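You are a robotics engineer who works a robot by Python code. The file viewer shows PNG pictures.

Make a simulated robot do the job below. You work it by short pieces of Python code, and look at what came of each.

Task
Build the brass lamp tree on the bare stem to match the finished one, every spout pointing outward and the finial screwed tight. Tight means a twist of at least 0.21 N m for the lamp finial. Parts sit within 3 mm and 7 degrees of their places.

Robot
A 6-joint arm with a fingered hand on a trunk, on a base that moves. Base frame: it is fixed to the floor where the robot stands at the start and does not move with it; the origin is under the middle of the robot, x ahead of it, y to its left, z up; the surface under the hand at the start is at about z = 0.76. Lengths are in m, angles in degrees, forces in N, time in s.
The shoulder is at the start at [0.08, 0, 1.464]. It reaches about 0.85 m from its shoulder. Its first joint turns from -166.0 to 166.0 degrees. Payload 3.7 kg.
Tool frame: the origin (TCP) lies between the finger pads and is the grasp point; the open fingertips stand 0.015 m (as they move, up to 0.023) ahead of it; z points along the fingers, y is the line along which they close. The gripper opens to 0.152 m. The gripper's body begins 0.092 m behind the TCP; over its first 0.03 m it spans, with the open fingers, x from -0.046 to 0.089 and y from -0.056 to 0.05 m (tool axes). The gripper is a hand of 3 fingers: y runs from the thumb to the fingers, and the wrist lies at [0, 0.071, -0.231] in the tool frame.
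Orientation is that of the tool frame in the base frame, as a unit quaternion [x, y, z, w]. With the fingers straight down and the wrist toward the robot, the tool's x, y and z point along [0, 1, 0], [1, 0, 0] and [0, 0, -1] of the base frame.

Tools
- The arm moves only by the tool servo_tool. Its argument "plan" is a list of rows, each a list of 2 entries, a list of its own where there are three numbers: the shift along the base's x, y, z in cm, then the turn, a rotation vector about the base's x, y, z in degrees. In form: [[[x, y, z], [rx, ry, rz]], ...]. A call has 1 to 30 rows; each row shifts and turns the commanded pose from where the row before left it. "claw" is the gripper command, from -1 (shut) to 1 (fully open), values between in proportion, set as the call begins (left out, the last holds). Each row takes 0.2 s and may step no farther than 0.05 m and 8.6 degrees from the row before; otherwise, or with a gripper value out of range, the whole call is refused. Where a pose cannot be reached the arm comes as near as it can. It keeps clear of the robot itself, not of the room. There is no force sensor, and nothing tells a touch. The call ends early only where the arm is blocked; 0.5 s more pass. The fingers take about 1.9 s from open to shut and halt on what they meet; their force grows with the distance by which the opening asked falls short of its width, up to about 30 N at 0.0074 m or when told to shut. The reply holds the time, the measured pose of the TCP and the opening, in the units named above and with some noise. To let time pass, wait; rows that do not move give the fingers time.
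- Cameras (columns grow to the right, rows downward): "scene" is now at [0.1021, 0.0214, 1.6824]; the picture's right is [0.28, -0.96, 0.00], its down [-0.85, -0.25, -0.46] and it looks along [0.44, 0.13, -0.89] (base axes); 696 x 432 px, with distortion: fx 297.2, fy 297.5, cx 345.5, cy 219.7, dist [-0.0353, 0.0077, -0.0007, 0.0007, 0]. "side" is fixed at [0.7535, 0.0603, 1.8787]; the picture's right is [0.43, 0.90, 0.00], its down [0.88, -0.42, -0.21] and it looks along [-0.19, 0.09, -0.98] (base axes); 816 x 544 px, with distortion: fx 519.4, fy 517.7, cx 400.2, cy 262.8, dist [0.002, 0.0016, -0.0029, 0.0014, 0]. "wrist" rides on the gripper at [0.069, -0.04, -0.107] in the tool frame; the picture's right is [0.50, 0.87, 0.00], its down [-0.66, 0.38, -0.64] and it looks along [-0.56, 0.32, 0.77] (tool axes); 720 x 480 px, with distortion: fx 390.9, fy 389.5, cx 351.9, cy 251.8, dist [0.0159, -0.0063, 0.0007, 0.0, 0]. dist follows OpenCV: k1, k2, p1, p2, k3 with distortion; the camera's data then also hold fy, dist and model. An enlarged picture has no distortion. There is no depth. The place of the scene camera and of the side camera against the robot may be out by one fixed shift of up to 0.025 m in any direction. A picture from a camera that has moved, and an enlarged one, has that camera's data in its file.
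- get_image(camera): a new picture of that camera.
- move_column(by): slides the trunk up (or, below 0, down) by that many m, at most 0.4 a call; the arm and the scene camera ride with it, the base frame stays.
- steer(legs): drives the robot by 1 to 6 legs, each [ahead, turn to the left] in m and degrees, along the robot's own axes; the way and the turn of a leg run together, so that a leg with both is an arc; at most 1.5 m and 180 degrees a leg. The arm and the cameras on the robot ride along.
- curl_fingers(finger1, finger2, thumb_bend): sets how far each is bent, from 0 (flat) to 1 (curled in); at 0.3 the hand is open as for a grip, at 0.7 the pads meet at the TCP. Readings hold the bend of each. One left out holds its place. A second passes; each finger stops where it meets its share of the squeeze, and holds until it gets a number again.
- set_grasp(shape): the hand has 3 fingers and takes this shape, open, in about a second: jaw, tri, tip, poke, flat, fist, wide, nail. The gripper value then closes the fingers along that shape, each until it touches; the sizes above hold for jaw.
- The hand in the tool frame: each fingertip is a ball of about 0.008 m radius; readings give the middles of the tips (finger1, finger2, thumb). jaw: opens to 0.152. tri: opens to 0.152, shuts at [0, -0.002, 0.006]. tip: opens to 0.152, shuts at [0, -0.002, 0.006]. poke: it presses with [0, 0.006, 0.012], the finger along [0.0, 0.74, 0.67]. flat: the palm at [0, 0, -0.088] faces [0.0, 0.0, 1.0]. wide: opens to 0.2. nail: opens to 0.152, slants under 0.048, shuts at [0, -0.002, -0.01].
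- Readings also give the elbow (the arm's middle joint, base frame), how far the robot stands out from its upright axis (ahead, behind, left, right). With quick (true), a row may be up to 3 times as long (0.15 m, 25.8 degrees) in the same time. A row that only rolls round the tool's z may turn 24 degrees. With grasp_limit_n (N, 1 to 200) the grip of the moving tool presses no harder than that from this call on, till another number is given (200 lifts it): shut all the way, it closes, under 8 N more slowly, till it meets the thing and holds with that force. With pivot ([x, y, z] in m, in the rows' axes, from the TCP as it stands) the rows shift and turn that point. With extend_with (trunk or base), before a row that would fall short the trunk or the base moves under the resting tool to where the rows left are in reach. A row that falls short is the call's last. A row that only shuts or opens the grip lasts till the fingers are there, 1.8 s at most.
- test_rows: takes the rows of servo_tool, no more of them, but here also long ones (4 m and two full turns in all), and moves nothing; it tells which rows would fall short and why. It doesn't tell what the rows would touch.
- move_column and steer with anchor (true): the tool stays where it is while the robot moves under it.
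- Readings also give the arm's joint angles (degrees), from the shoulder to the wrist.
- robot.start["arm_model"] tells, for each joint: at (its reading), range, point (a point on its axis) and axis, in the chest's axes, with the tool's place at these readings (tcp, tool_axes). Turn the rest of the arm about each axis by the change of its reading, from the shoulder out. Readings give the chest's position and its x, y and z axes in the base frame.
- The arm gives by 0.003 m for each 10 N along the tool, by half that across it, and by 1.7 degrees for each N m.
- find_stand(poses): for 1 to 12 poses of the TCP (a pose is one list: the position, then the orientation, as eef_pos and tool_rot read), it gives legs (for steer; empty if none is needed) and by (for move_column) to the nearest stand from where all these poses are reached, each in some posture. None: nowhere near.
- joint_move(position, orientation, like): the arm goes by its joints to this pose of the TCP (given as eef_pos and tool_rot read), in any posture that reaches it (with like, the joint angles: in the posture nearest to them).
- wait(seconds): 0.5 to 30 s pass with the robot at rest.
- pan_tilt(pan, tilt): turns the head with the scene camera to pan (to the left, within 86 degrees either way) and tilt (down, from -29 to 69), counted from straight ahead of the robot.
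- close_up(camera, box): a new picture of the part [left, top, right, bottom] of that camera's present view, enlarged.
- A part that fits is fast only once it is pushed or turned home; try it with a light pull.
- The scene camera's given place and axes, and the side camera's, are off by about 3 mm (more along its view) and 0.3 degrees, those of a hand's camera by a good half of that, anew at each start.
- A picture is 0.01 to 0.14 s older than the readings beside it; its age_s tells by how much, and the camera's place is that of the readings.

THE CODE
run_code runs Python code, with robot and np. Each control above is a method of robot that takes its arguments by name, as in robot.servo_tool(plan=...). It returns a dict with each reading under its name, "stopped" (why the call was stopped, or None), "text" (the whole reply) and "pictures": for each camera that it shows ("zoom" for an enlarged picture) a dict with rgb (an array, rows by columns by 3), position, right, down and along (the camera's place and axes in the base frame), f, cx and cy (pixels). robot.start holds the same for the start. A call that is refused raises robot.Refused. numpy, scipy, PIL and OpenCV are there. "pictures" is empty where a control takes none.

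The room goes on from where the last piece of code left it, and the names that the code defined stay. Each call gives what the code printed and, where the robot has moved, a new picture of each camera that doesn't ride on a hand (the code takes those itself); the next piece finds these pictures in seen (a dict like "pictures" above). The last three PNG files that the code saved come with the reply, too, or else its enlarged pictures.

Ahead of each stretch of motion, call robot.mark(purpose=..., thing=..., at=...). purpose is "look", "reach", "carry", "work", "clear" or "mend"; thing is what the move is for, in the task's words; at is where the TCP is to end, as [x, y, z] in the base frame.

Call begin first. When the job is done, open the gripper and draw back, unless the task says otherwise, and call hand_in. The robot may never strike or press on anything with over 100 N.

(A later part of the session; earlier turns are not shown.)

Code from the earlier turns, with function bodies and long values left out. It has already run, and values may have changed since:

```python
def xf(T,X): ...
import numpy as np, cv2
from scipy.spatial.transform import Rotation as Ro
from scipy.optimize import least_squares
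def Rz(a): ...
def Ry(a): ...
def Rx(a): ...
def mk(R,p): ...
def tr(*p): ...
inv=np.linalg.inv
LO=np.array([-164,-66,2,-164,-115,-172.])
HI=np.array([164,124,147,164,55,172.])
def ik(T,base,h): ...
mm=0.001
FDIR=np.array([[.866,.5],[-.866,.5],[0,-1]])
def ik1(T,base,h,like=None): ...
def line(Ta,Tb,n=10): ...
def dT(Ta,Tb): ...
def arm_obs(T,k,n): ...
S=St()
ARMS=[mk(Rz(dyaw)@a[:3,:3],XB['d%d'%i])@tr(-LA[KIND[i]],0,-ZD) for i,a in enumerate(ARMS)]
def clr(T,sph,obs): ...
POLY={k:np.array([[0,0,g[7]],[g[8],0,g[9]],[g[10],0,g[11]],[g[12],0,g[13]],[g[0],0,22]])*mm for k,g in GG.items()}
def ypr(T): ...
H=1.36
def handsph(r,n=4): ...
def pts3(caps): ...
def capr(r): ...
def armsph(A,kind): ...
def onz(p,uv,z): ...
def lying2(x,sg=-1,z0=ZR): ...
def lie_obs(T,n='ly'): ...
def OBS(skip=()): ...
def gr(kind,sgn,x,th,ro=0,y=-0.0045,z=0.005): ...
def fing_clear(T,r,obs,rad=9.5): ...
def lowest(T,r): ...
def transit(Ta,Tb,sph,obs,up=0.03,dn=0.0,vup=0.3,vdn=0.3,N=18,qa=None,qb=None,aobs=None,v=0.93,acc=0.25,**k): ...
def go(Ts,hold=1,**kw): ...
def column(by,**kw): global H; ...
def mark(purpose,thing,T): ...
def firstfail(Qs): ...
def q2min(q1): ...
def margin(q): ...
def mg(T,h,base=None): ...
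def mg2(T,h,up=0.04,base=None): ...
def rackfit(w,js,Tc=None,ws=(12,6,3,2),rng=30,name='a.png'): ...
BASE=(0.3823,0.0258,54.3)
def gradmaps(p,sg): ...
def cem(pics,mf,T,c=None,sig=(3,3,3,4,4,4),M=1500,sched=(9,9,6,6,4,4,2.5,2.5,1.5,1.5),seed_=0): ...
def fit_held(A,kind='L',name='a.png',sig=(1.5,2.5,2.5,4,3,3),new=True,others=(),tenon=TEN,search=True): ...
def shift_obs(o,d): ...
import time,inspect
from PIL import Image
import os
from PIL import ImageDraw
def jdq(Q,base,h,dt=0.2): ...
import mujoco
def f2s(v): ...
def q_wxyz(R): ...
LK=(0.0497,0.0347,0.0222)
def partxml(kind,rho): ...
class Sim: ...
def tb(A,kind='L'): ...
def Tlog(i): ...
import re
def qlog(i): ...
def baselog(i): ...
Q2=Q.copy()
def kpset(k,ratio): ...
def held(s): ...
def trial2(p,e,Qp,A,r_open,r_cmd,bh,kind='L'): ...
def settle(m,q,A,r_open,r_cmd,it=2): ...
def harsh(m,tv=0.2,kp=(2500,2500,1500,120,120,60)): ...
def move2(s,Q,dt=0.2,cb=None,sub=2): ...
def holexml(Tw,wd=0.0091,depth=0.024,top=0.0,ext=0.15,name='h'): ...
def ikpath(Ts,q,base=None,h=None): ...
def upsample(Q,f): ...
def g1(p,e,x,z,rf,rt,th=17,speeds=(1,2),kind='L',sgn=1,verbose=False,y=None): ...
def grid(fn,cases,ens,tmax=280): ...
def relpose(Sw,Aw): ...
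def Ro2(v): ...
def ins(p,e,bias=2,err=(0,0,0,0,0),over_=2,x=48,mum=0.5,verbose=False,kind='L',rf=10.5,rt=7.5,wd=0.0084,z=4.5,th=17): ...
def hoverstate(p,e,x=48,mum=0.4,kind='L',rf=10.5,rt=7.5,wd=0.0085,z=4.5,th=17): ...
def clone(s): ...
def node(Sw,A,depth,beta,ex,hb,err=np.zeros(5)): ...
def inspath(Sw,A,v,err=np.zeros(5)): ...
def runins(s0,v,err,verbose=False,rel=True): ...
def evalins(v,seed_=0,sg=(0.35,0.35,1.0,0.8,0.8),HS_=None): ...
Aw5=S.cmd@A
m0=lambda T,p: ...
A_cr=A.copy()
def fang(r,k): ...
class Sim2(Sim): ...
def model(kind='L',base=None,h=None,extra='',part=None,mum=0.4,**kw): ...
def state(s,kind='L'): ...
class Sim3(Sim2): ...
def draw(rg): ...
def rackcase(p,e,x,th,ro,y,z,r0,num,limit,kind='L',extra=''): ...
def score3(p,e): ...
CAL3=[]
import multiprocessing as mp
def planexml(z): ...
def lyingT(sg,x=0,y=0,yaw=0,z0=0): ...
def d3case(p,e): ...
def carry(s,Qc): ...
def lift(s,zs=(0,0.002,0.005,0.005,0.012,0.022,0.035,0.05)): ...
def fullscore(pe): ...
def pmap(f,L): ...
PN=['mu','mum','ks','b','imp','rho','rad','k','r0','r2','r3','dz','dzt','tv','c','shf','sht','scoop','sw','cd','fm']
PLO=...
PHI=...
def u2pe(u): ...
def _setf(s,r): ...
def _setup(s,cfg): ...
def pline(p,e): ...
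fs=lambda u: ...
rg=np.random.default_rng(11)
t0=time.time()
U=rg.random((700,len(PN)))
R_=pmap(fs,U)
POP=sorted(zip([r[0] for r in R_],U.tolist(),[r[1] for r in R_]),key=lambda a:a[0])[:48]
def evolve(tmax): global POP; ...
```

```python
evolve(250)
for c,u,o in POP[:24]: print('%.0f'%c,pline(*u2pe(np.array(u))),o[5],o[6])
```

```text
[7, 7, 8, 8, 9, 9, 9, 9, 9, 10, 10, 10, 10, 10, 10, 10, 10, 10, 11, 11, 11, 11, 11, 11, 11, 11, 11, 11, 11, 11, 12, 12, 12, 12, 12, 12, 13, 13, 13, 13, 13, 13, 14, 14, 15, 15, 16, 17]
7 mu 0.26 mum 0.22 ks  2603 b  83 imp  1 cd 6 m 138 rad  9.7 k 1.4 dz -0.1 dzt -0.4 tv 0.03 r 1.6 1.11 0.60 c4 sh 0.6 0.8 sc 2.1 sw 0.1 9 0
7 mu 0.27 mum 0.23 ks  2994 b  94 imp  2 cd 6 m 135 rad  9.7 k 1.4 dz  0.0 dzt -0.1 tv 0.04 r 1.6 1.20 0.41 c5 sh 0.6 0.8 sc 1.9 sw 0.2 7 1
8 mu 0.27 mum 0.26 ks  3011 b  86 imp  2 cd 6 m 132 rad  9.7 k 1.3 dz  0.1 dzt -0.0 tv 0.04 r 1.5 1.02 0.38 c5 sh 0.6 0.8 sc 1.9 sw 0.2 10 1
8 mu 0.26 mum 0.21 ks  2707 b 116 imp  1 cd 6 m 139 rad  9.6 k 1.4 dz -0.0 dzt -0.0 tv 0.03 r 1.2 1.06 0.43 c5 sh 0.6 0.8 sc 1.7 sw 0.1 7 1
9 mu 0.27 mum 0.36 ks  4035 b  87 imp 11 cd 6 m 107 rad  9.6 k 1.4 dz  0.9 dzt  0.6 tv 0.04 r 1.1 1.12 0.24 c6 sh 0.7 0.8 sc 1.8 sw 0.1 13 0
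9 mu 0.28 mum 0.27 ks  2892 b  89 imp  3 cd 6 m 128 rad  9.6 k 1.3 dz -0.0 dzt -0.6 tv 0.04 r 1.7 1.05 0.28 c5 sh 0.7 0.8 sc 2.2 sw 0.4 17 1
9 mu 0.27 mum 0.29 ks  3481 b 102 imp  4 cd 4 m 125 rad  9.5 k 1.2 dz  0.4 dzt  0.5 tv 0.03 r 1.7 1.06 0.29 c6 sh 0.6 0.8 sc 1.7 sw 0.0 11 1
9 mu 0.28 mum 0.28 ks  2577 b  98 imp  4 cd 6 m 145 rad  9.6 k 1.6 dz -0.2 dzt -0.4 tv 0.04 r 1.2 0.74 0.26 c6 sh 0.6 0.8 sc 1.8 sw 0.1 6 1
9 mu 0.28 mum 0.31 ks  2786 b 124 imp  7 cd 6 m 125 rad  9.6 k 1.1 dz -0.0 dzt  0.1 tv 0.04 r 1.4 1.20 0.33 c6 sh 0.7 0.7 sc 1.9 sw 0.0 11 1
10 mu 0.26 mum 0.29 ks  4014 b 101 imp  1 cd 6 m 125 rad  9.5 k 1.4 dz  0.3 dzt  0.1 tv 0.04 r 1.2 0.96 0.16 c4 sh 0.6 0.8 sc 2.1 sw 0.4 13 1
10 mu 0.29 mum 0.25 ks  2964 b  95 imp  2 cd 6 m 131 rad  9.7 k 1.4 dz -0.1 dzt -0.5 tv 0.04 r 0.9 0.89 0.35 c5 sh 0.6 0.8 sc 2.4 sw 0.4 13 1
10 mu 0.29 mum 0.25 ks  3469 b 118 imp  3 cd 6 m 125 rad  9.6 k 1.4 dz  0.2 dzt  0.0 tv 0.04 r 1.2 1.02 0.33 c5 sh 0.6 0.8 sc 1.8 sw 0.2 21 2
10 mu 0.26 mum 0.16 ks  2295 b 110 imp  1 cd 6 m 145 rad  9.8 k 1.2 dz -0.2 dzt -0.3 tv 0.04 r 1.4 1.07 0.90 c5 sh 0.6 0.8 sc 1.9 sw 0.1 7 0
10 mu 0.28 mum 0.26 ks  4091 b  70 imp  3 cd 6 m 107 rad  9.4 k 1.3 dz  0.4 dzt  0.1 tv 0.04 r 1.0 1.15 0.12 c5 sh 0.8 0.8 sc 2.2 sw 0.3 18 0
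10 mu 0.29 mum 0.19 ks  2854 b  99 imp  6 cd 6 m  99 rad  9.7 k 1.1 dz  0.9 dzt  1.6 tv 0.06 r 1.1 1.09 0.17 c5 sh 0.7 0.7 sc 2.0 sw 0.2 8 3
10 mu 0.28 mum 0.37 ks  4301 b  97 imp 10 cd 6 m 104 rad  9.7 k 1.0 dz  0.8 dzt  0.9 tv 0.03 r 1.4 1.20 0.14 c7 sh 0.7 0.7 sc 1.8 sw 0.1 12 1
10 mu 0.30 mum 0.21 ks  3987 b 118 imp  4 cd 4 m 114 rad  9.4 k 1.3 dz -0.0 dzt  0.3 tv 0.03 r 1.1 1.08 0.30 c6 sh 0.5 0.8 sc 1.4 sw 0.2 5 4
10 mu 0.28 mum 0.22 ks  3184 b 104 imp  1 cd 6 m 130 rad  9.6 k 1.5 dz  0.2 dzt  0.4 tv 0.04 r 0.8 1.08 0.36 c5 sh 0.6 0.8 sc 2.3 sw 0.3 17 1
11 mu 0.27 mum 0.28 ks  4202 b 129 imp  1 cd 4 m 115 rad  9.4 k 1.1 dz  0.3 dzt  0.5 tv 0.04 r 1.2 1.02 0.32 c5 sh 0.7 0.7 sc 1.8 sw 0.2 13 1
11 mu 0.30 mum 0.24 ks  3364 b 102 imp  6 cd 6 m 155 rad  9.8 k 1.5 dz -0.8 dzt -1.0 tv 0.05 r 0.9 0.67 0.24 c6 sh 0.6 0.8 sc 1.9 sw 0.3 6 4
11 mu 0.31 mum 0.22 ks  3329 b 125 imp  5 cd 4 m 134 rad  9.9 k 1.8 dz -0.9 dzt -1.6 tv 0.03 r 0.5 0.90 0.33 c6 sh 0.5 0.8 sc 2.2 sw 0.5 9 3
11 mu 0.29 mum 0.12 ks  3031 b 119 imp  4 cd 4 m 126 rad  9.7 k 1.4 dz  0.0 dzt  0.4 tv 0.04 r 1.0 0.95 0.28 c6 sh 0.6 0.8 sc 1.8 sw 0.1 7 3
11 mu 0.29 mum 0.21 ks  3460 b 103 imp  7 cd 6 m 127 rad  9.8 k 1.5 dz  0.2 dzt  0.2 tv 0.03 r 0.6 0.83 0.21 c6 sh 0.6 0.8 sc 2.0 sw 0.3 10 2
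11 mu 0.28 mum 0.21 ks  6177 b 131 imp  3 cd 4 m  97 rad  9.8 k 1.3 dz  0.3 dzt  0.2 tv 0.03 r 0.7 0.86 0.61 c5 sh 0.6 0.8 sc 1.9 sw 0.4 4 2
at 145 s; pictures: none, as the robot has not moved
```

```python
ENS=[u2pe(np.array(u)) for c,u,o in POP[:36:3]]
# a few with other friction, in case the fit is off
ENS+=[(dict(p,mu=mu),e) for (p,e),mu in zip(ENS[:4],(0.24,0.35,0.45,0.7))]
def g2(a):
    (p,e),(x,z,rf,rt,lim),nz=a;y=(rf+1.6)/2-15.8
    s=rackcase(p,e,x,18,0,y,z+nz,[rf,rf,-y+15],[rf,rf,rt],lim);a1=state(s);lift(s);a2=state(s);good=lambda:held(s) and abs(state(s)[2])<15 and state(s)[1]>0
    r=[good()];zz_=[]
    for i,sp in enumerate((0.5,1,1)):
        if r[-1]: carry(s,upsample(Q2 if i%2==0 else Q2[::-1],sp));r.append(good());zz_.append(state(s)[1])
        else: r.append(False);zz_.append(np.nan)
    return np.r_[r,a1[1],a2[1],a2[2],zz_[0],a2[9:12]]
def scan(fn,cases,tmax=270,nzs=None):
    t0=time.time();nz=np.random.default_rng(0).normal(0,0.5,len(ENS))
    for c in cases:
        if time.time()-t0>tmax: print('time');break
        r=np.array(pmap(fn,[(pe,c,n_) for pe,n_ in zip(ENS,nz)]));ok=r[:,0]>0
        print(c,'ok',r[:,:4].sum(0).astype(int).tolist(),'med',np.nanmedian(r[ok,4:],0).round(1).tolist() if ok.any() else '')
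scan(g2,[(48,z,rf,rt,lim) for rf,rt,lim in((17.3,9,7),(17.3,9,12),(12.5,9,7),(12.5,9,12),(17.3,9,20)) for z in(6.5,7.5,8.5,9.5)])
```

```text
(48, 6.5, 17.3, 9, 7) ok [15, 14, 2, 1] med [6.4, 6.5, 5.5, 8.0, 3.0, 3.0, 6.0]
(48, 7.5, 17.3, 9, 7) ok [16, 9, 1, 0] med [7.6, 8.0, 6.3, 9.5, 3.0, 3.0, 6.0]
(48, 8.5, 17.3, 9, 7) ok [13, 3, 1, 0] med [8.7, 9.2, 7.0, 123.9, 3.0, 3.0, 6.0]
(48, 9.5, 17.3, 9, 7) ok [3, 2, 0, 0] med [9.3, 10.5, 4.9, 12.2, 2.9, 2.9, 5.9]
(48, 6.5, 17.3, 9, 12) ok [9, 8, 3, 2] med [5.5, 5.2, 6.9, 6.5, 5.0, 5.2, 9.9]
(48, 7.5, 17.3, 9, 12) ok [15, 15, 2, 1] med [7.5, 7.5, 7.6, 8.4, 5.0, 5.1, 9.9]
(48, 8.5, 17.3, 9, 12) ok [12, 7, 0, 0] med [8.5, 8.8, 8.5, 10.0, 5.0, 5.0, 10.0]
(48, 9.5, 17.3, 9, 12) ok [5, 2, 0, 0] med [9.5, 9.9, 9.0, 49.1, 4.9, 4.9, 9.7]
(48, 6.5, 12.5, 9, 7) ok [15, 14, 1, 1] med [6.5, 6.6, 5.6, 8.0, 2.9, 2.9, 5.9]
(48, 7.5, 12.5, 9, 7) ok [16, 10, 1, 0] med [7.6, 8.1, 6.6, 9.6, 3.0, 3.0, 6.0]
(48, 8.5, 12.5, 9, 7) ok [11, 3, 1, 0] med [8.4, 9.4, 7.5, 117.5, 3.0, 2.9, 6.0]
(48, 9.5, 12.5, 9, 7) ok [3, 2, 0, 0] med [9.3, 10.7, 4.5, 12.6, 3.0, 2.8, 6.0]
(48, 6.5, 12.5, 9, 12) ok [9, 8, 3, 1] med [6.1, 5.8, 6.4, 7.0, 4.8, 5.0, 9.8]
(48, 7.5, 12.5, 9, 12) ok [15, 14, 4, 1] med [7.4, 7.3, 7.0, 8.8, 4.9, 4.9, 9.8]
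(48, 8.5, 12.5, 9, 12) ok [14, 11, 0, 0] med [8.7, 8.9, 7.6, 9.8, 5.0, 5.0, 9.8]
(48, 9.5, 12.5, 9, 12) ok [8, 3, 0, 0] med [9.6, 10.0, 7.6, 49.7, 5.0, 4.8, 9.8]
(48, 6.5, 17.3, 9, 20) ok [4, 3, 1, 1] med [4.7, 4.4, 7.6, 5.6, 7.0, 7.0, 13.8]
(48, 7.5, 17.3, 9, 20) ok [8, 5, 1, 1] med [6.3, 6.2, 9.6, 8.7, 6.6, 6.8, 13.3]
(48, 8.5, 17.3, 9, 20) ok [2, 1, 0, 0] med [7.5, 8.1, 8.0, 31.4, 6.5, 6.6, 13.0]
(48, 9.5, 17.3, 9, 20) ok [1, 0, 0, 0] med [9.7, 11.0, 13.0, 11.7, 7.2, 7.6, 14.2]
at 145 s; pictures: none, as the robot has not moved
```

```python
AZ=[30,150,270]
def dome(r,k): return capr(np.full(3,float(r)))[k][0]
def vgrip(kind,ks=2,rv=11.0,xs=3.0,zs=26.3,xv=None,zv=None,ro=0,yw=0):
    """tool pose in the arm's frame, and the stop finger's radius: V under the hump, finger ks on the block"""
    Pp=POLY[kind]*1000;xv=Pp[1,0]+0.8 if xv is None else xv;zv=Pp[1,2]-11.5 if zv is None else zv;kv=[k for k in range(3) if k!=ks]
    M=(dome(rv,kv[0])+dome(rv,kv[1]))/2;D_=np.hypot(xs-xv,zs-zv)*mm;rr=np.arange(8,70,0.25);rs=rr[np.argmin([abs(np.linalg.norm(dome(r,ks)-M)-D_) for r in rr])]
    u=dome(rs,ks)-M;u/=np.linalg.norm(u);v=dome(rv,kv[0])-dome(rv,kv[1]);v-=u*(u@v);v/=np.linalg.norm(v)
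    if np.cross(u,v)[2]<0: v=-v
    ua=np.array([xs-xv,0,zs-zv]);ua/=np.linalg.norm(ua);va=np.array([0,1.,0])
    if np.cross(ua,va)[2]>0: va=-va
    R=np.array([ua,va,np.cross(ua,va)]).T@np.array([u,v,np.cross(u,v)]);R=Rz(yw)@Ro.from_rotvec(-ua*ro,degrees=True).as_matrix()@R
    r=np.full(3,rv);r[ks]=rs;return mk(R,np.array([xv,0,zv])*mm-R@M),r
stemobs=[('stem','b',tr(-0.0205,0,0.07),np.array([.006,.006,.085]))]
for kind in 'LS':
  for ks_ in (2,0):
    for xs in (0,3,6,10):
        G,r=vgrip(kind,ks_,xs=xs,zs=26.3 if xs<5 else 26.3+(xs-2.5)*(0.54 if kind=='L' else 0.82));nb=arm_obs(tr(0,0.046,0),'S','n+')+arm_obs(tr(0,-0.046,0),'S','n-')
        ro_=np.where(r==11,21,r);print(kind,ks_,xs,'r',r,'tilt %.0f'%np.degrees(np.arccos(-G[2,2])),'stem',fing_clear(G,r,stemobs,10)[ks_][0],clr(G,handsph(0.015)[33:],stemobs)[0],'nb',[c[0] for c in fing_clear(G,ro_,nb,10)],'low',(xf(G,pts3(capr(ro_)))[:,2].min()*1000-9.6).round(1))
```

```text
L 2 0 r [11. 11. 24.] tilt 24 stem -3.1 38.2 nb [-9.5, -9.5, 31.2] low 0.4
L 2 3 r [11.  11.  21.5] tilt 27 stem 1.0 43.4 nb [-11.1, -11.1, 31.3] low 0.2
L 2 6 r [11.   11.   19.75] tilt 33 stem 9.5 56.1 nb [-13.7, -13.7, 31.5] low -0.2
L 2 10 r [11. 11. 18.] tilt 42 stem 14.6 73.3 nb [-12.5, -12.5, 31.3] low -0.8
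L 0 0 r [24.5 11.  11. ] tilt 26 stem -3.0 57.5 nb [31.3, -9.5, -10.3] low -0.1
L 0 3 r [22. 11. 11.] tilt 29 stem 0.4 63.5 nb [31.3, -11.2, -11.6] low -0.3
L 0 6 r [20.25 11.   11.  ] tilt 35 stem 6.0 77.6 nb [31.5, -13.1, -14.0] low -0.8
L 0 10 r [18.5 11.  11. ] tilt 44 stem 13.4 95.6 nb [31.3, -11.5, -13.3] low -1.4
S 2 0 r [11.  11.  15.5] tilt 35 stem 4.5 50.7 nb [-8.9, -8.9, 31.3] low -0.7
S 2 3 r [11.   11.   13.25] tilt 40 stem 7.4 59.8 nb [-11.8, -11.8, 31.3] low -1.0
S 2 6 r [11.   11.   13.25] tilt 51 stem 10.5 80.2 nb [-14.5, -14.5, 31.8] low -1.7
S 2 10 r [11. 11. 14.] tilt 64 stem 14.5 101.8 nb [-11.8, -11.8, 31.8] low -2.9
S 0 0 r [16. 11. 11.] tilt 38 stem 0.9 73.2 nb [31.3, -10.0, -12.2] low -1.3
S 0 3 r [13.75 11.   11.  ] tilt 43 stem 5.8 83.1 nb [31.3, -12.6, -14.5] low -1.7
S 0 6 r [13.75 11.   11.  ] tilt 54 stem 10.5 101.4 nb [31.8, -14.7, -12.9] low -2.3
S 0 10 r [14.5 11.  11. ] tilt 67 stem 14.5 116.8 nb [31.8, -11.5, -14.0] low -2.9
at 145 s; pictures: none, as the robot has not moved
```

```python
QV=np.array([20,5,95,10,-70,20.])
def anyq(T,base=None,h=None):
    s=ik(T,base or BASE,h or H)[0];s=[q for q in s if q[4]<0] or s;return max(s,key=margin)
AWV=mk(Rz(200.7),[0.60,0.30,0.80])
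def vpick(p,e,kind='L',ks_=2,xs=5,rv=10.5,lim=10,nz=(0,0,0),extra='',AW=AWV,verbose=False):
    G,r=vgrip(kind,ks_,xs=xs,zs=26.3 if xs<5 else 26.3+(xs-2.5)*(0.54 if kind=='L' else 0.82),rv=11.5);Tg=AW@tr(*(np.array(nz)*mm))@tr(0,0,0.001)@G;r0=np.where(np.arange(3)==ks_,r,23.)
    m=model(kind,extra=holexml(AW,top=-0.0005)+extra,**p);harsh(m,e['tv']);s=Sim3(m,anyq(Tg),r0,Aw=AW).setup(e['cfg']);s.Tc=Tg;s.D=np.eye(4);s.G=G;s.ks=ks_
    s.step(0.06);s.curl(np.where(np.arange(3)==ks_,r,rv),0.8,lim)
    if verbose: print('closed',relpose(AW,s.bT('part')).round(1),s.fn().round(1))
    zs=(0,0.002,0.005,0.009,0.014,0.02,0.027,0.036,0.045);Qp=ikpath([tr(0,0,z_)@Tg for z_ in zs],s.q)
    move2(s,Qp,cb=(lambda i,s:print(zs[i+1],relpose(AW,s.bT('part')).round(1),s.fn().round(1))) if verbose else None);s.step(0.3);s.Tc=tr(0,0,zs[-1])@Tg;return s
def vdev(s): return relpose(s.tool()@inv(s.G),s.bT('part'))
DQ=Q2-Q2[0]
def vtest(a):
    (p,e),(kind,ks_,xs),nz=a;s=vpick(p,e,kind,ks_,xs,nz=(nz,-nz*0.7,nz*0.5));d0=vdev(s);good=lambda:np.abs(vdev(s)[:3]).max()<10 and np.abs(vdev(s)[3:]).max()<20
    r=[good()];T_=s.Tc
    for i,sp in enumerate((1,2,2)):
        if r[-1]:
            Qc=s.q+np.outer(np.sin(np.linspace(0,np.pi/2,int(25/sp)))**2,[100,0,0,0,0,0])*(1 if i%2==0 else -1);move2(s,Qc);s.step(0.3);r.append(good())
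        else: r.append(False)
    return np.r_[r,d0,vdev(s)-d0]
s=vpick(*ENS[0],verbose=True);print(vdev(s).round(1))
scan(vtest,[('L',2,4),('L',2,6),('L',0,6),('S',2,2),('S',2,4),('S',0,3)])
```

```text
closed [-0.2  0.1  1.3 -0.1  1.1 -0.1] [1.8 1.8 1.3]
0.002 [ 0.   0.1  3.2 -0.1  1.8 -0. ] [2.  2.  1.3]
0.005 [ 0.1  0.1  6.1 -0.1  2.  -0. ] [2.1 2.  1. ]
0.009 [ 0.1  0.1 10.1 -0.2  2.1 -0. ] [2.1 2.1 0.9]
0.014 [ 0.2  0.1 15.2 -0.2  2.3 -0. ] [2.1 2.1 0.9]
0.02 [-0.7  0.2 22.1  0.2  3.7  0.2] [2.3 2.3 1.7]
0.027 [-1.1  0.3 29.4  0.7  5.   0.4] [2.6 2.4 2. ]
0.036 [-1.4  0.4 38.8  1.2  6.1  0.6] [2.8 2.6 2.1]
0.045 [-1.6  0.4 48.   1.4  6.8  0.7] [3.1 2.8 2.3]
[-1.5  0.2  2.1  1.3  6.8  0.7]
('L', 2, 4) ok [16, 16, 16, 9] med [-0.4, 0.1, -0.1, 0.5, 1.8, 0.4, 1.0, -9.2, 0.8, -14.4, -2.7, 5.6]
('L', 2, 6) ok [16, 16, 15, 10] med [-1.1, 0.1, 1.1, 0.9, 4.2, 0.5, 1.3, -8.9, 0.8, -13.3, -3.0, 5.7]
Process ForkProcess-47:
Traceback (most recent call last):
  File "code230", line 3, in work
    def work(): b.send([f(x) for x in L[1::2]]);b.close();os._exit(0)
                        ~^^^
  File "code236", line 15, in vtest
    (p,e),(kind,ks_,xs),nz=a;s=vpick(p,e,kind,ks_,xs,nz=(nz,-nz*0.7,nz*0.5));d0=vdev(s);good=lambda:np.abs(vdev(s)[:3]).max()<10 and np.abs(vdev(s)[3:]).max()<20
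                               ~~~~~^^^^^^^^^^^^^^^^^^^^^^^^^^^^^^^^^^^^^^^^
  File "code236", line 10, in vpick
    zs=(0,0.002,0.005,0.009,0.014,0.02,0.027,0.036,0.045);Qp=ikpath([tr(0,0,z_)@Tg for z_ in zs],s.q)
                                                             ~~~~~~^^^^^^^^^^^^^^^^^^^^^^^^^^^^^^^^^^
  File "code209", line 14, in ikpath
    for T in Ts: q=ik1(T,BASE if base is None else base,H if h is None else h,q);out.append(q)
                   ~~~^^^^^^^^^^^^^^^^^^^^^^^^^^^^^^^^^^^^^^^^^^^^^^^^^^^^^^^^^^
  File "<string>", line 50, in ik1
RuntimeError: limits [ -5. -25. 100.  24. -48.  76.]
Traceback (most recent call last):
  File "code230", line 4, in pmap
    pr=ctx.Process(target=work);pr.start();r0=[f(x) for x in L[0::2]];r1=a.recv();pr.join();out=[None]*len(L);out[0::2]=r0;out[1::2]=r1;return out
                                               ~^^^
  File "code236", line 15, in vtest
    (p,e),(kind,ks_,xs),nz=a;s=vpick(p,e,kind,ks_,xs,nz=(nz,-nz*0.7,nz*0.5));d0=vdev(s);good=lambda:np.abs(vdev(s)[:3]).max()<10 and np.abs(vdev(s)[3:]).max()<20
                               ~~~~~^^^^^^^^^^^^^^^^^^^^^^^^^^^^^^^^^^^^^^^^
  File "code236", line 10, in vpick
    zs=(0,0.002,0.005,0.009,0.014,0.02,0.027,0.036,0.045);Qp=ikpath([tr(0,0,z_)@Tg for z_ in zs],s.q)
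                                                             ~~~~~~^^^^^^^^^^^^^^^^^^^^^^^^^^^^^^^^^^
  File "code209", line 14, in ikpath
    for T in Ts: q=ik1(T,BASE if base is None else base,H if h is None else h,q);out.append(q)
                   ~~~^^^^^^^^^^^^^^^^^^^^^^^^^^^^^^^^^^^^^^^^^^^^^^^^^^^^^^^^^^
RuntimeError: limits [ -5. -25. 100.  24. -48.  76.]
at 145 s; pictures: none, as the robot has not moved
```

```python
def pmap(f,L):
    L=list(L);ctx=mp.get_context('fork');a,b=ctx.Pipe(False)
    def work():
        try: b.send([f(x) for x in L[1::2]])
        except BaseException as ex_: b.send(repr(ex_))
        b.close();os._exit(0)
    pr=ctx.Process(target=work);pr.start()
    try: r0=[f(x) for x in L[0::2]]
    finally: r1=a.recv();pr.join()
    if isinstance(r1,str): raise RuntimeError(r1)
    out=[None]*len(L);out[0::2]=r0;out[1::2]=r1;return out
for pr in mp.active_children(): pr.terminate()
DR=Aw5@inv(ARMS[5]);DR=tr(0,0,-0.0005)@DR;T_now=S.cmd.copy();Aw_now=T_now@A_cr;q_now=ik1(T_now,BASE,H,S.q)
def staticarm(T,kind,name): return f'<body name="{name}" pos="{f2s(T[:3,3])}" quat="{f2s(q_wxyz(T[:3,:3]))}">'+re.sub(r'name="\w+" ','contype="4" conaffinity="11" ',partxml(kind,1000))+'</body>'
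H5=DR@ARMS[5];H5=mk(Rz(ypr(H5)[0]),H5[:3,3])
RACKX=holexml(H5,top=-0.0003,ext=0.137)+staticarm(DR@ARMS[4],'S','n4')+staticarm(DR@ARMS[6],'S','n6')
def nowsim(p,e):
    m=model('L',extra=RACKX,**p);harsh(m,e['tv']);s=Sim3(m,q_now,[13,13,3.5],Aw=tr(0,0,0.0008)@Aw_now).setup(e['cfg']);s.Tc=T_now;s.step(0.2);s.curl([10.5,10.5,7.5],0.6,200);return s
def rel5(s): return inv(H5)@s.bT('part')
def yprs(T): return np.r_[xf(T,POLY['L'][1])[0]*1000,ypr(T)].round(1)
print('observed',yprs(inv(H5)@Aw_now), 'lowest',(xf(inv(H5)@Aw_now,POLY['L'])[:,2]*1000-5.9).round(1))
def t1(pe):
    s=nowsim(*pe);a=np.r_[yprs(rel5(s)),(s.tips()[:,:2]*FDIR).sum(1).round(1)];s.curl([40,10.5,10.5],1.2,10);return a,np.r_[yprs(rel5(s)),(s.tips()[:,:2]*FDIR).sum(1).round(1)]
for a,b in pmap(t1,ENS): print(a.tolist(),'->',b.tolist())
```

```text
observed [ 45.   10.8  37.5   0.4  17.9 -43.8] lowest [29.7 31.6  2.6 -1.1  3.9]
[49.9, 9.2, 33.1, 0.0, 15.0, -53.0, 12.1, 11.8, 2.2] -> [60.3, -10.7, 54.8, 13.8, 32.4, 44.8, 1.8, 11.2, 0.4]
[48.6, 8.3, 33.3, 0.9, 14.2, -45.7, 12.0, 11.6, 3.2] -> [60.5, -2.4, 51.5, 17.7, 26.5, 7.1, 6.3, 11.1, 2.2]
[48.7, 8.4, 34.1, 1.3, 14.9, -46.6, 11.0, 11.1, 4.8] -> [65.6, -9.5, 50.5, 10.7, 28.4, 44.3, 3.9, 10.8, 3.2]
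[49.1, 9.6, 35.8, 0.1, 16.0, -44.6, 11.5, 11.6, 1.2] -> [64.0, -8.0, 51.9, 12.0, 28.7, 35.7, 7.9, 11.5, -0.1]
[49.3, 8.4, 31.5, -0.1, 14.1, -55.9, 11.9, 11.3, 3.8] -> [57.9, -8.6, 54.2, 18.5, 29.5, 19.5, 3.5, 11.0, 1.7]
[47.2, 6.2, 31.7, 3.5, 12.6, -42.6, 11.3, 11.0, 2.5] -> [64.0, -6.7, 53.9, 15.9, 30.4, -34.7, 3.0, 10.9, 3.8]
[48.4, 8.3, 33.7, 1.5, 14.6, -46.7, 11.0, 11.1, 4.9] -> [64.5, -2.0, 49.5, 11.1, 24.7, 11.0, 8.6, 10.7, 3.2]
[49.1, 9.1, 34.0, 0.6, 15.3, -50.7, 11.4, 11.4, 4.3] -> [70.6, -8.9, 49.5, 18.6, 28.2, 49.7, 4.7, 10.5, 3.1]
[49.8, 10.9, 34.4, -1.5, 16.6, -57.1, 12.6, 12.4, 3.1] -> [65.8, -10.8, 54.8, 9.3, 31.3, 35.2, 4.0, 11.6, -1.4]
[47.6, 5.9, 31.8, 2.3, 12.3, -39.9, 10.8, 11.8, 3.5] -> [70.1, -11.4, 49.9, 10.9, 27.8, 43.4, 4.2, 9.8, 3.5]
[49.7, 10.8, 34.8, -1.3, 16.7, -55.5, 12.1, 12.9, 2.9] -> [55.7, -6.3, 53.7, 18.3, 29.7, -29.5, 8.9, 11.0, 0.8]
[48.1, 8.0, 34.1, 1.4, 14.6, -44.3, 10.9, 10.9, 4.9] -> [57.2, -6.6, 50.4, 6.1, 26.6, 28.4, 6.0, 10.5, 3.6]
[49.2, 10.4, 34.2, 0.3, 16.7, -58.8, 11.2, 12.6, 3.7] -> [64.9, -11.7, 53.6, 12.7, 32.1, 50.4, 1.5, 11.1, 0.4]
[47.6, 8.8, 34.9, 0.7, 15.4, -45.0, 11.9, 11.6, 2.7] -> [75.1, -8.6, 50.1, 21.1, 28.6, 48.7, 5.2, 11.3, 2.3]
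[46.3, 9.8, 36.6, 1.7, 17.2, -49.0, 11.7, 11.7, 3.5] -> [63.4, -7.6, 50.6, 16.1, 26.8, 28.6, 3.2, 9.7, 4.7]
[46.5, 10.8, 37.1, 1.1, 17.5, -48.2, 12.5, 12.5, 2.3] -> [62.6, -4.0, 52.3, 19.9, 27.1, 1.7, 7.6, 11.2, 1.3]
at 145 s; pictures: none, as the robot has not moved
```

```python
def _ctl(s,h):
    F=s.fn();s.Ff+=(F-s.Ff)*0.5;F=s.Ff;c=s.cfg;d=s.d;X=(d.site_xpos[s.sid]-d.xpos[s.tid])@d.xmat[s.tid].reshape(3,3);rm=(X[:,:2]*FDIR).sum(1)*1000
    want=np.array(c['sh'])*np.minimum(min(s.limit,30),c['c']*np.maximum(rm-s.num,0));cap=np.array(c['sh'])*min(s.limit,30);v=c['rate']*h
    for k in range(3):
        if s.opening[k]:
            s.r[k]=min(s.r[k]+v,s.num[k]);s.opening[k]=s.r[k]<s.num[k]
        elif F[k]<0.15: s.r[k]+=np.clip(s.num[k]-s.r[k],-v,v)
        elif s.r[k]>s.num[k]+0.01 and F[k]<cap[k] and F[k]<max(want[k],0.15): s.r[k]-=min(v*0.6,s.r[k]-s.num[k])
        elif F[k]<want[k]: s.r[k]-=v*0.6*min(1,(want[k]-F[k])/2)
        elif F[k]>c['back']*cap[k] or (c.get('relax',0) and s.r[k]<s.num[k] and F[k]>1.5*want[k]+0.5): s.r[k]+=v*0.3
    s.r=np.maximum(s.r,-20);s.setf(s.r)
def _curl(s,num,t=1.0,limit=None):
    num=np.array(num,float)
    if s.num is not None and s.cfg.get('scoop',0): s.r=np.where(num>s.num+0.01,np.maximum(s.r,s.num),s.r)
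    s.opening=(num>s.r+0.01)&(num>(s.num if s.num is not None else -99)+0.01);s.num=num;s.limit=limit or s.limit;s.step(t)
Sim3.ctl=_ctl;Sim3.curl=_curl
for rv in (10.5,12):
    def t1(pe):
        s=nowsim(*pe);s.curl([36,rv,rv],1.2,10);return np.r_[yprs(rel5(s)),(s.tips()[:,:2]*FDIR).sum(1).round(1),s.fn().round(1)]
    print(rv)
    for b in pmap(t1,ENS): print(b.tolist())
```

```text
10.5
[92.6, -1.8, 5.6, 28.1, 18.1, -168.5, 35.8, 10.2, 10.3, 0.0, 0.0, 0.0]
[99.6, -15.6, 5.6, 11.5, 17.6, -161.8, 35.8, 10.2, 10.3, 0.0, 0.0, 0.0]
[110.7, -24.0, 5.6, 46.6, 18.2, -170.6, 35.8, 10.2, 10.3, 0.0, 0.0, 0.0]
[98.6, -6.8, 5.6, 9.6, 17.0, -156.3, 35.8, 10.2, 10.3, 0.0, 0.0, 0.0]
[33.7, -35.5, 5.6, 23.6, -3.8, -78.6, 35.8, 10.2, 10.3, 0.0, 0.0, 0.0]
[30.9, -6.9, 7.4, -16.9, -3.5, -89.9, 35.8, 7.8, 8.4, 0.0, 4.5, 10.6]
[59.7, 0.5, 25.0, -3.3, 9.2, 56.6, 35.8, 10.6, 10.6, 0.0, 0.7, 0.5]
[107.0, -7.7, 5.6, -2.5, 17.7, -163.0, 35.8, 10.2, 10.3, 0.0, 0.0, 0.0]
[60.8, 2.9, 36.0, 3.5, 13.3, 5.1, 35.8, 10.2, 10.3, 0.0, 0.0, 0.0]
[53.0, 3.3, 35.2, 7.6, 13.1, -15.2, 35.8, 10.3, 10.3, 0.0, 0.1, 0.0]
[19.6, -11.9, 11.6, -6.6, 0.8, -73.0, 35.8, 10.2, 10.3, 0.0, 0.0, 0.0]
[58.9, 0.7, 24.9, -4.5, 8.9, 54.7, 35.8, 10.6, 10.6, 0.0, 0.7, 0.5]
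[91.8, -3.3, 5.6, 24.6, 17.9, -165.9, 35.8, 10.2, 10.3, 0.0, 0.0, 0.0]
[43.7, -20.0, 8.7, 16.7, -1.4, -75.7, 35.8, 10.2, 10.3, 0.0, 0.0, 0.0]
[90.6, -3.5, 5.6, 9.9, 17.7, -163.8, 35.8, 10.2, 10.3, 0.0, 0.0, 0.0]
[56.8, 3.4, 35.5, 4.3, 13.2, -12.9, 35.8, 6.3, 10.5, 0.0, 1.2, 1.1]
12
[128.0, -31.7, 5.6, 78.7, 16.9, -155.4, 35.8, 11.7, 11.8, 0.0, 0.0, 0.0]
[90.3, -11.1, 5.6, 6.3, 17.1, -157.1, 35.8, 11.7, 11.8, 0.0, 0.0, 0.0]
[108.1, -15.0, 5.6, 32.6, 18.4, 175.1, 35.8, 11.7, 11.8, 0.0, 0.0, 0.0]
[93.9, -10.5, 5.6, 7.2, 16.6, -153.7, 35.8, 11.7, 11.8, 0.0, 0.0, 0.0]
[33.7, -35.5, 5.6, 23.6, -3.8, -78.6, 35.8, 11.7, 11.8, 0.0, 0.0, 0.0]
[32.0, -5.7, 7.8, -18.9, -3.1, -88.3, 35.8, 11.7, 7.2, 0.0, 0.0, 4.7]
[95.4, -4.0, 5.6, 20.6, 18.4, 175.5, 35.8, 11.7, 11.8, 0.0, 0.0, 0.0]
[165.5, -14.6, -20.3, 70.6, 55.2, 12.4, 35.8, 11.7, 11.8, 0.0, 0.0, 0.0]
[105.2, -15.7, 5.6, 30.2, 16.9, -155.8, 35.8, 11.7, 11.8, 0.0, 0.0, 0.0]
[60.9, 1.5, 35.6, 10.5, 13.2, 11.3, 35.8, 11.7, 11.9, 0.0, 0.0, 0.1]
[19.6, -11.9, 11.6, -6.6, 0.8, -73.0, 35.8, 11.7, 11.8, 0.0, 0.0, 0.0]
[69.1, -1.7, 20.9, 8.7, 11.3, 89.2, 35.8, 11.1, 11.2, 0.0, 0.6, 0.5]
[290.2, 1.5, -2166.0, 10.9, -65.7, 115.6, 35.8, 11.7, 11.8, 0.0, 0.0, 0.0]
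[43.7, -22.5, 8.1, 19.0, -1.8, -76.2, 35.8, 11.7, 11.8, 0.0, 0.0, 0.0]
[94.5, -3.1, 5.6, 8.9, 17.9, -165.2, 35.8, 11.7, 11.8, 0.0, 0.0, 0.0]
[56.0, 7.4, 31.2, 3.3, 12.1, -42.0, 35.8, 11.9, 11.6, 0.0, 0.5, 0.6]
at 145 s; pictures: none, as the robot has not moved
```

```python
def drawsim(s,F,views=((0,1),(0,2),(1,2)),sc=2.4,c=(55,0,20),wh=(400,260),txt=''):
    m,d=s.m,s.d;Fi=inv(F);ims=[]
    for a,b in views:
        W_=wh[0] if a==0 else wh[1];im=Image.new('RGB',(W_,wh[1]),'white');dr=ImageDraw.Draw(im);o=3-a-b;it=[]
        P2=lambda X:(W_/2+(X[a]-c[a])*sc,wh[1]/2-(X[b]-c[b])*sc)
        for g in range(m.ngeom):
            T=Fi@mk(d.geom_xmat[g].reshape(3,3),d.geom_xpos[g]);T[:3,3]*=1000;ty=m.geom_type[g];sz=m.geom_size[g]*1000;bn=m.body(m.geom_bodyid[g]).name
            if m.geom(g).name=='palm' or ty==0: continue
            col=(220,170,30) if bn=='part' else (200,200,200) if bn[:1] in('h','n') and bn else [(220,60,60),(60,160,60),(60,90,220)][s.fing[g]] if s.fing[g]>=0 else (150,190,190)
            if ty==3: X=np.array([[np.cos(t)*sz[0],np.sin(t)*sz[0]] for t in np.linspace(0,6.28,16)])*sc;pts=np.concatenate([np.array(P2(xf(T,[0,0,z_])[0]))+X for z_ in(-sz[1],sz[1])])
            elif ty==5: pts=np.array([P2(x) for x in xf(T,np.array([[np.cos(t)*sz[0],np.sin(t)*sz[0],z_] for t in np.linspace(0,6.28,16) for z_ in(-sz[1],sz[1])]))])
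            else: pts=np.array([P2(x) for x in xf(T,np.array([[i,j,k] for i in(-1,1) for j in(-1,1) for k in(-1,1)])*sz)])
            it.append((-1e3 if bn[:1]=='h' else T[o,3]*(-1 if o!=2 else 1),cv2.convexHull(pts.astype(np.float32))[:,0],col))
        for _,h_,col in sorted(it,key=lambda a:a[0]): dr.polygon([tuple(x) for x in h_],fill=col if col!=(150,190,190) else None,outline=tuple(int(x*0.6) for x in col))
        dr.text((3,3),txt,fill='black');ims.append(im)
    out=Image.new('RGB',(sum(i.width for i in ims),wh[1]));x=0
    for i in ims: out.paste(i,(x,0));x+=i.width
    return out
def stack(ims,name):
    im=Image.new('RGB',(ims[0].width,sum(i.height for i in ims)));y=0
    for i in ims: im.paste(i,(0,y));y+=i.height
    im.save(name)
import cv2
def vpose(F,pos,yaw,pitch,roll,ks_=0,rv=11.5):
    """hand pose with the saddle midpoint at pos (mm, frame F); stop finger toward -x of F turned by yaw; pitched over the disc side"""
    kv=[k for k in range(3) if k!=ks_];M=(dome(rv,kv[0])+dome(rv,kv[1]))/2;R=Rz(yaw)@Rx(roll)@Ry(pitch)@Rz(180)@Rx(180)@Rz(-AZ[ks_])
    return F@mk(R,np.array(pos)*mm-R@M)
def vcoords(F,T,ks_=0,rv=11.5):
    s=least_squares(lambda x:np.concatenate([dT(vpose(F,x[:3],*x[3:],ks_,rv),T)[0]*1000,dT(vpose(F,x[:3],*x[3:],ks_,rv),T)[1]]),[40,0,20,0,20,0]);return s.x.round(1)
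def moveto(s,T,n=None,cb=None):
    a,b=dT(s.Tc,T);n=n or int(max(2,np.ceil(np.linalg.norm(a)/0.006),np.ceil(np.linalg.norm(b)/4)));move2(s,ikpath(line(s.Tc,T,n),s.q),cb=cb);s.Tc=T
print(vcoords(H5,T_now))
s=nowsim(*ENS[1]);ims=[drawsim(s,H5,txt='now')]
x0=vcoords(H5,T_now);moveto(s,vpose(H5,[x0[0],x0[1],11],x0[3],x0[4],x0[5]));s.step(0.2);ims.append(drawsim(s,H5,txt='low %s'%yprs(rel5(s))))
s.curl([30,10.5,10.5],1.0,10);ims.append(drawsim(s,H5,txt='f1 out %s'%yprs(rel5(s))))
stack(ims,'a.png')
```

```text
[ 50.2   3.6  13.7 -29.8  17.8  -5.9]
at 145 s; pictures: a.png
```

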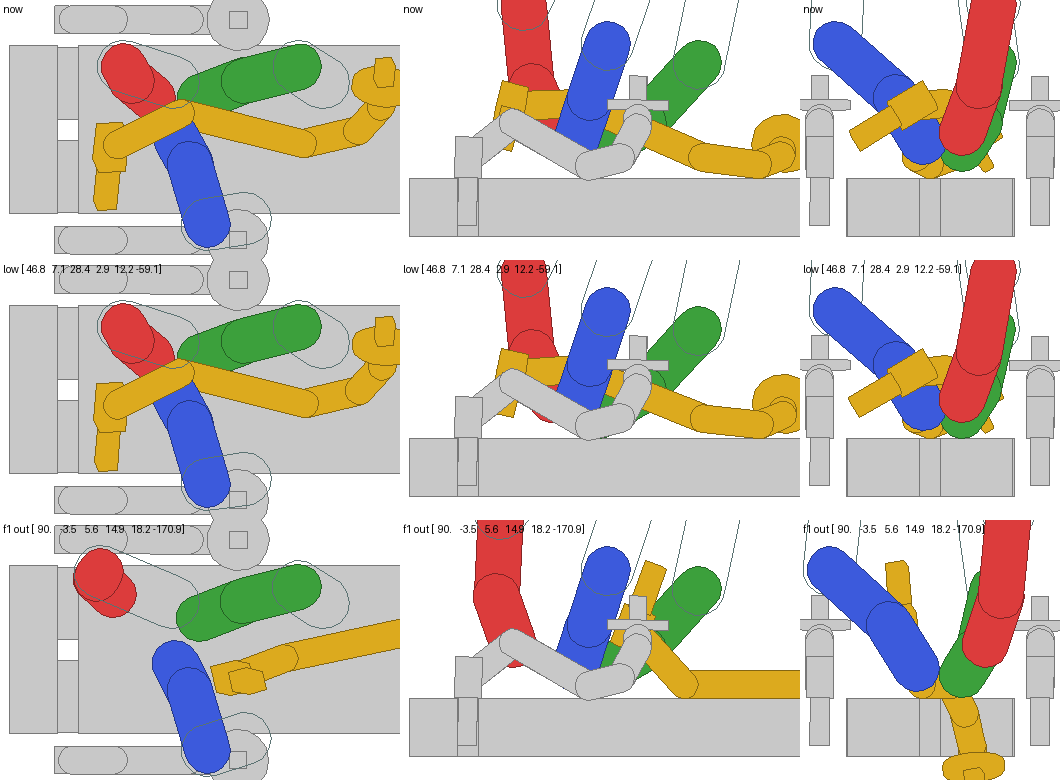

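```python
FW=mk(Rz(200.7),[0.66,0.27,0.80])
def platexml(F,x0,x1=0.25,hw=0.12,th=0.026): return f'<body name="hp" pos="{f2s(F[:3,3])}" quat="{f2s(q_wxyz(F[:3,:3]))}"><geom type="box" contype="4" conaffinity="3" pos="{(x0+x1)/2} 0 {-th/2}" size="{(x1-x0)/2} {hw} {th/2}"/><geom type="box" contype="4" conaffinity="3" pos="0.05 0 {-th-0.01}" size="0.25 0.2 0.01"/></body>'
def lysim(p,e,T0_,r0,edge=0.05,sg=-1,nz=(0,0,0),F=FW):
    m=model('L',extra=platexml(F,edge),**p);harsh(m,e['tv']);Aw=F@tr(nz[0]*mm,nz[1]*mm,0.0006)@lyingT(sg,yaw=nz[2])
    s=Sim3(m,anyq(T0_),r0,Aw=Aw).setup(e['cfg']);s.Tc=T0_;s.F=F;s.step(0.3);return s
def relF(s): return yprs(inv(s.F)@s.bT('part'))
def seqA(pe,xv=33,zv=-5,lift_=22,r0_=-15,r1_=25,pit=20,dy=-12,show=False,nz=(0,0,0)):
    hy=np.interp(xv,POLY['L'][:,0]*1000,POLY['L'][:,2]*1000);yw=-8
    T0_=vpose(FW,[xv,hy,zv],yw,pit,r0_,2);s=lysim(*pe,T0_,[24,24,45],nz=nz);I=[];out=[]
    def rec(t): out.append(relF(s));I.append(drawsim(s,FW,txt=t+' %s'%relF(s))) if show else None
    rec('start');s.curl([10.5,10.5,45],0.7,10);rec('closed')
    moveto(s,vpose(FW,[xv,hy+dy*0.3,zv+lift_*0.5],yw/2,pit,r0_,2),5);rec('half')
    moveto(s,vpose(FW,[xv-2,hy+dy,zv+lift_+12],0,pit,r1_,2),10);s.step(0.2);rec('up')
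    return (out,I) if show else out
o,I=seqA(ENS[1],show=True);stack(I,'a.png')
for r0_,r1_ in((0,0),(-15,25),(15,-25)):
    print(r0_,r1_,[o[-1][[0,4,5]].tolist() for o in pmap(lambda pe:seqA(pe,r0_=r0_,r1_=r1_),ENS)])
```

```text
Traceback (most recent call last):
  File "code240", line 15, in <module>
    o,I=seqA(ENS[1],show=True);stack(I,'a.png')
        ~~~~^^^^^^^^^^^^^^^^^^
  File "code240", line 12, in seqA
    moveto(s,vpose(FW,[xv,hy+dy*0.3,zv+lift_*0.5],yw/2,pit,r0_,2),5);rec('half')
    ~~~~~~^^^^^^^^^^^^^^^^^^^^^^^^^^^^^^^^^^^^^^^^^^^^^^^^^^^^^^^^^^
  File "code239", line 31, in moveto
    a,b=dT(s.Tc,T);n=n or int(max(2,np.ceil(np.linalg.norm(a)/0.006),np.ceil(np.linalg.norm(b)/4)));move2(s,ikpath(line(s.Tc,T,n),s.q),cb=cb);s.Tc=T
                                                                                                            ~~~~~~^^^^^^^^^^^^^^^^^^^^
  File "code209", line 14, in ikpath
    for T in Ts: q=ik1(T,BASE if base is None else base,H if h is None else h,q);out.append(q)
                   ~~~^^^^^^^^^^^^^^^^^^^^^^^^^^^^^^^^^^^^^^^^^^^^^^^^^^^^^^^^^^
RuntimeError: limits [ 16. -26.  90. -76. -16. -79.]
at 145 s; pictures: none, as the robot has not moved
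```

```python
import contextlib
@contextlib.contextmanager
def nolimits():
    global LO,HI,q2min
    o=(LO,HI,q2min);LO=np.array([-400,-120,2,-400,-170,-400.]);HI=np.array([400,170,175,400,170,400.]);q2min=lambda q:-200+0*np.asarray(q)
    try: yield
    finally: LO,HI,q2min=o
def ikpath(Ts,q,base=None,h=None):
    out=[]
    with nolimits():
        for T in Ts: q=ik1(T,BASE if base is None else base,H if h is None else h,q);out.append(q)
    return np.array(out)
def anyq(T,base=None,h=None):
    with nolimits(): s=ik(T,base or BASE,h or H)[0]
    s=[q for q in s if q[4]<0] or s;return min(s,key=lambda q:abs(q[3])+abs(q[0])*0.3)
FW=mk(Rz(110),[0.70,0.22,0.86]);print(anyq(vpose(FW,[33,20,0],0,25,0,2)))
def lysim(p,e,T0_,r0,edge=0.05,sg=-1,nz=(0,0,0),F=None):
    F=FW if F is None else F;m=model('L',extra=platexml(F,edge),**p);harsh(m,e['tv']);Aw=F@tr(nz[0]*mm,nz[1]*mm,0.0006)@lyingT(sg,yaw=nz[2])
    s=Sim3(m,anyq(T0_),r0,Aw=Aw).setup(e['cfg']);s.Tc=T0_;s.F=F;s.step(0.3);return s
o,I=seqA(ENS[1],show=True);stack(I,'a.png')
for r0_,r1_ in((0,0),(-15,25),(15,-25)):
    print(r0_,r1_,[o[-1][[0,4,5]].tolist() for o in pmap(lambda pe:seqA(pe,r0_=r0_,r1_=r1_),ENS)])
```

```text
[  -4.0584   12.0585   66.9577  -53.6988 -118.1381  -60.8033]
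0 0 [[32.9, 18.6, -21.1], [33.1, 19.6, -21.5], [32.5, 19.4, -24.1], [32.4, 18.9, -24.0], [33.1, 18.5, -19.1], [33.9, 18.6, -21.9], [33.2, 18.4, -22.5], [32.8, 18.8, -22.1], [33.1, 19.4, -21.6], [34.0, 18.4, -22.0], [23.2, -1.6, -78.1], [32.9, 18.6, -24.4], [33.3, 18.0, -16.6], [23.1, -1.5, -77.3], [24.6, -2.0, -74.1], [22.5, -1.5, -77.0]]
-15 25 [[24.4, -4.7, -81.4], [26.8, -3.8, -78.7], [24.7, -3.8, -78.7], [26.0, -3.8, -78.7], [25.7, -3.8, -78.7], [20.9, -3.8, -78.7], [25.4, -3.8, -78.7], [29.3, -3.8, -78.7], [27.6, -3.8, -78.7], [36.9, 18.7, -22.4], [25.9, -3.8, -78.7], [22.8, -3.8, -78.7], [24.6, -4.3, -80.1], [27.2, -3.8, -78.7], [26.0, -3.8, -78.7], [29.7, -3.8, -78.6]]
15 -25 [[3.5, -17.8, -102.3], [2.5, -17.6, -101.0], [15.8, -20.1, -123.7], [9.5, -18.7, -110.1], [-12.0, -15.8, -88.3], [34.7, 16.8, 0.5], [23.9, 10.2, -113.8], [23.7, 8.5, -110.3], [23.6, 8.6, -112.6], [33.5, 17.1, -15.4], [11.7, -19.3, -115.8], [23.9, 10.6, -114.8], [9.8, -18.8, -110.5], [24.5, -3.8, -78.7], [24.1, 7.2, -110.5], [24.4, 8.0, -115.4]]
at 145 s; pictures: a.png
```

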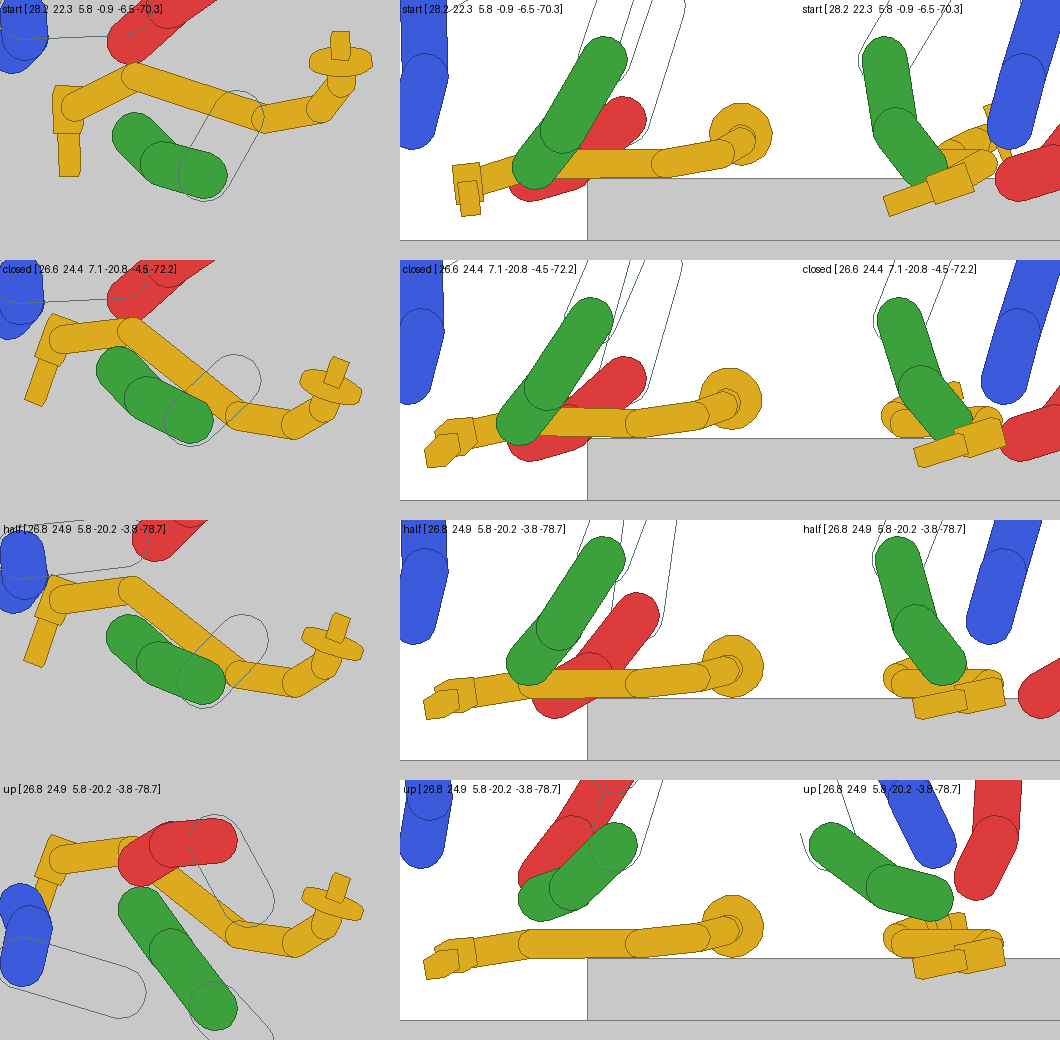

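```python
def tubept(x,sg=-1):
    Pp=POLY['L'];return xf(lyingT(sg),[x*mm,0,np.interp(x*mm,Pp[:,0],Pp[:,2])])[0]*1000
print([(x,tubept(x).round(1).tolist()) for x in(29,45,55,70,83,95,106)])
def scoop2(a):
    pe,(xv,pit,gap,rv,lim),nz=a;c=tubept(xv);zb=pe[0]['rad']*1000
    T0_=vpose(FW,[c[0],c[1],zb+gap+abs(nz)*0.6],-18,pit,0,2,rv=16);s=lysim(*pe,T0_,[20,20,55],edge=-0.2)
    s.curl([rv,rv,55],1.2,lim);A=s.A();t=(s.tips()[0]+s.tips()[1])/2;h0=relF(s)
    moveto(s,tr(0,0,0.012)@T0_,4);s.step(0.2);Fi=inv(FW);Pp=xf(Fi@s.bT('part'),POLY['L'])*1000
    dm=xf(Fi,np.array([s.d.geom(f'tip{k}').xpos+s.d.geom(f'tip{k}').xmat.reshape(3,3)[:,2]*LK[2]/2*(1 if s.d.geom(f'tip{k}').xmat.reshape(3,3)[:,2]@s.d.body(f'd{k}').xmat.reshape(3,3)[:,2]>0 else -1) for k in(0,1)]))*1000
    M=dm.mean(0);ht=np.interp(M[0],Pp[:,0],Pp[:,2])-M[2];gp=np.linalg.norm(dm[0]-dm[1])
    return np.r_[ht>7 and gp<24,ht>-4,0,0,ht,gp,relF(s)[[0,4,5]]]
scan(scoop2,[(xv,pit,0.5,rv,lim) for xv in(45,55) for pit in(5,25) for rv,lim in((7.5,30),(0,15),(-8,30),(-8,8))])
```

```text
[(29, [28.9, 23.4, 9.2]), (45, [44.9, 18.1, 9.2]), (55, [54.9, 14.8, 9.2]), (70, [69.9, 9.8, 9.1]), (83, [82.9, 5.7, 9.1]), (95, [94.9, 8.2, 9.7]), (106, [105.9, 10.6, 10.3])]
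(45, 5, 0.5, 7.5, 30) ok [0, 16, 0, 0] med 
(45, 5, 0.5, 0, 15) ok [0, 14, 0, 0] med 
(45, 5, 0.5, -8, 30) ok [0, 16, 0, 0] med 
(45, 5, 0.5, -8, 8) ok [0, 16, 0, 0] med 
(45, 25, 0.5, 7.5, 30) ok [0, 16, 0, 0] med 
(45, 25, 0.5, 0, 15) ok [0, 16, 0, 0] med 
(45, 25, 0.5, -8, 30) ok [0, 16, 0, 0] med 
(45, 25, 0.5, -8, 8) ok [0, 15, 0, 0] med 
(55, 5, 0.5, 7.5, 30) ok [0, 16, 0, 0] med 
(55, 5, 0.5, 0, 15) ok [0, 16, 0, 0] med 
(55, 5, 0.5, -8, 30) ok [2, 16, 0, 0] med [21.0, 21.6, 64.7, 37.2, 27.9]
(55, 5, 0.5, -8, 8) ok [0, 16, 0, 0] med 
(55, 25, 0.5, 7.5, 30) ok [0, 16, 0, 0] med 
(55, 25, 0.5, 0, 15) ok [0, 16, 0, 0] med 
(55, 25, 0.5, -8, 30) ok [0, 16, 0, 0] med 
(55, 25, 0.5, -8, 8) ok [0, 16, 0, 0] med
at 145 s; pictures: none, as the robot has not moved
```

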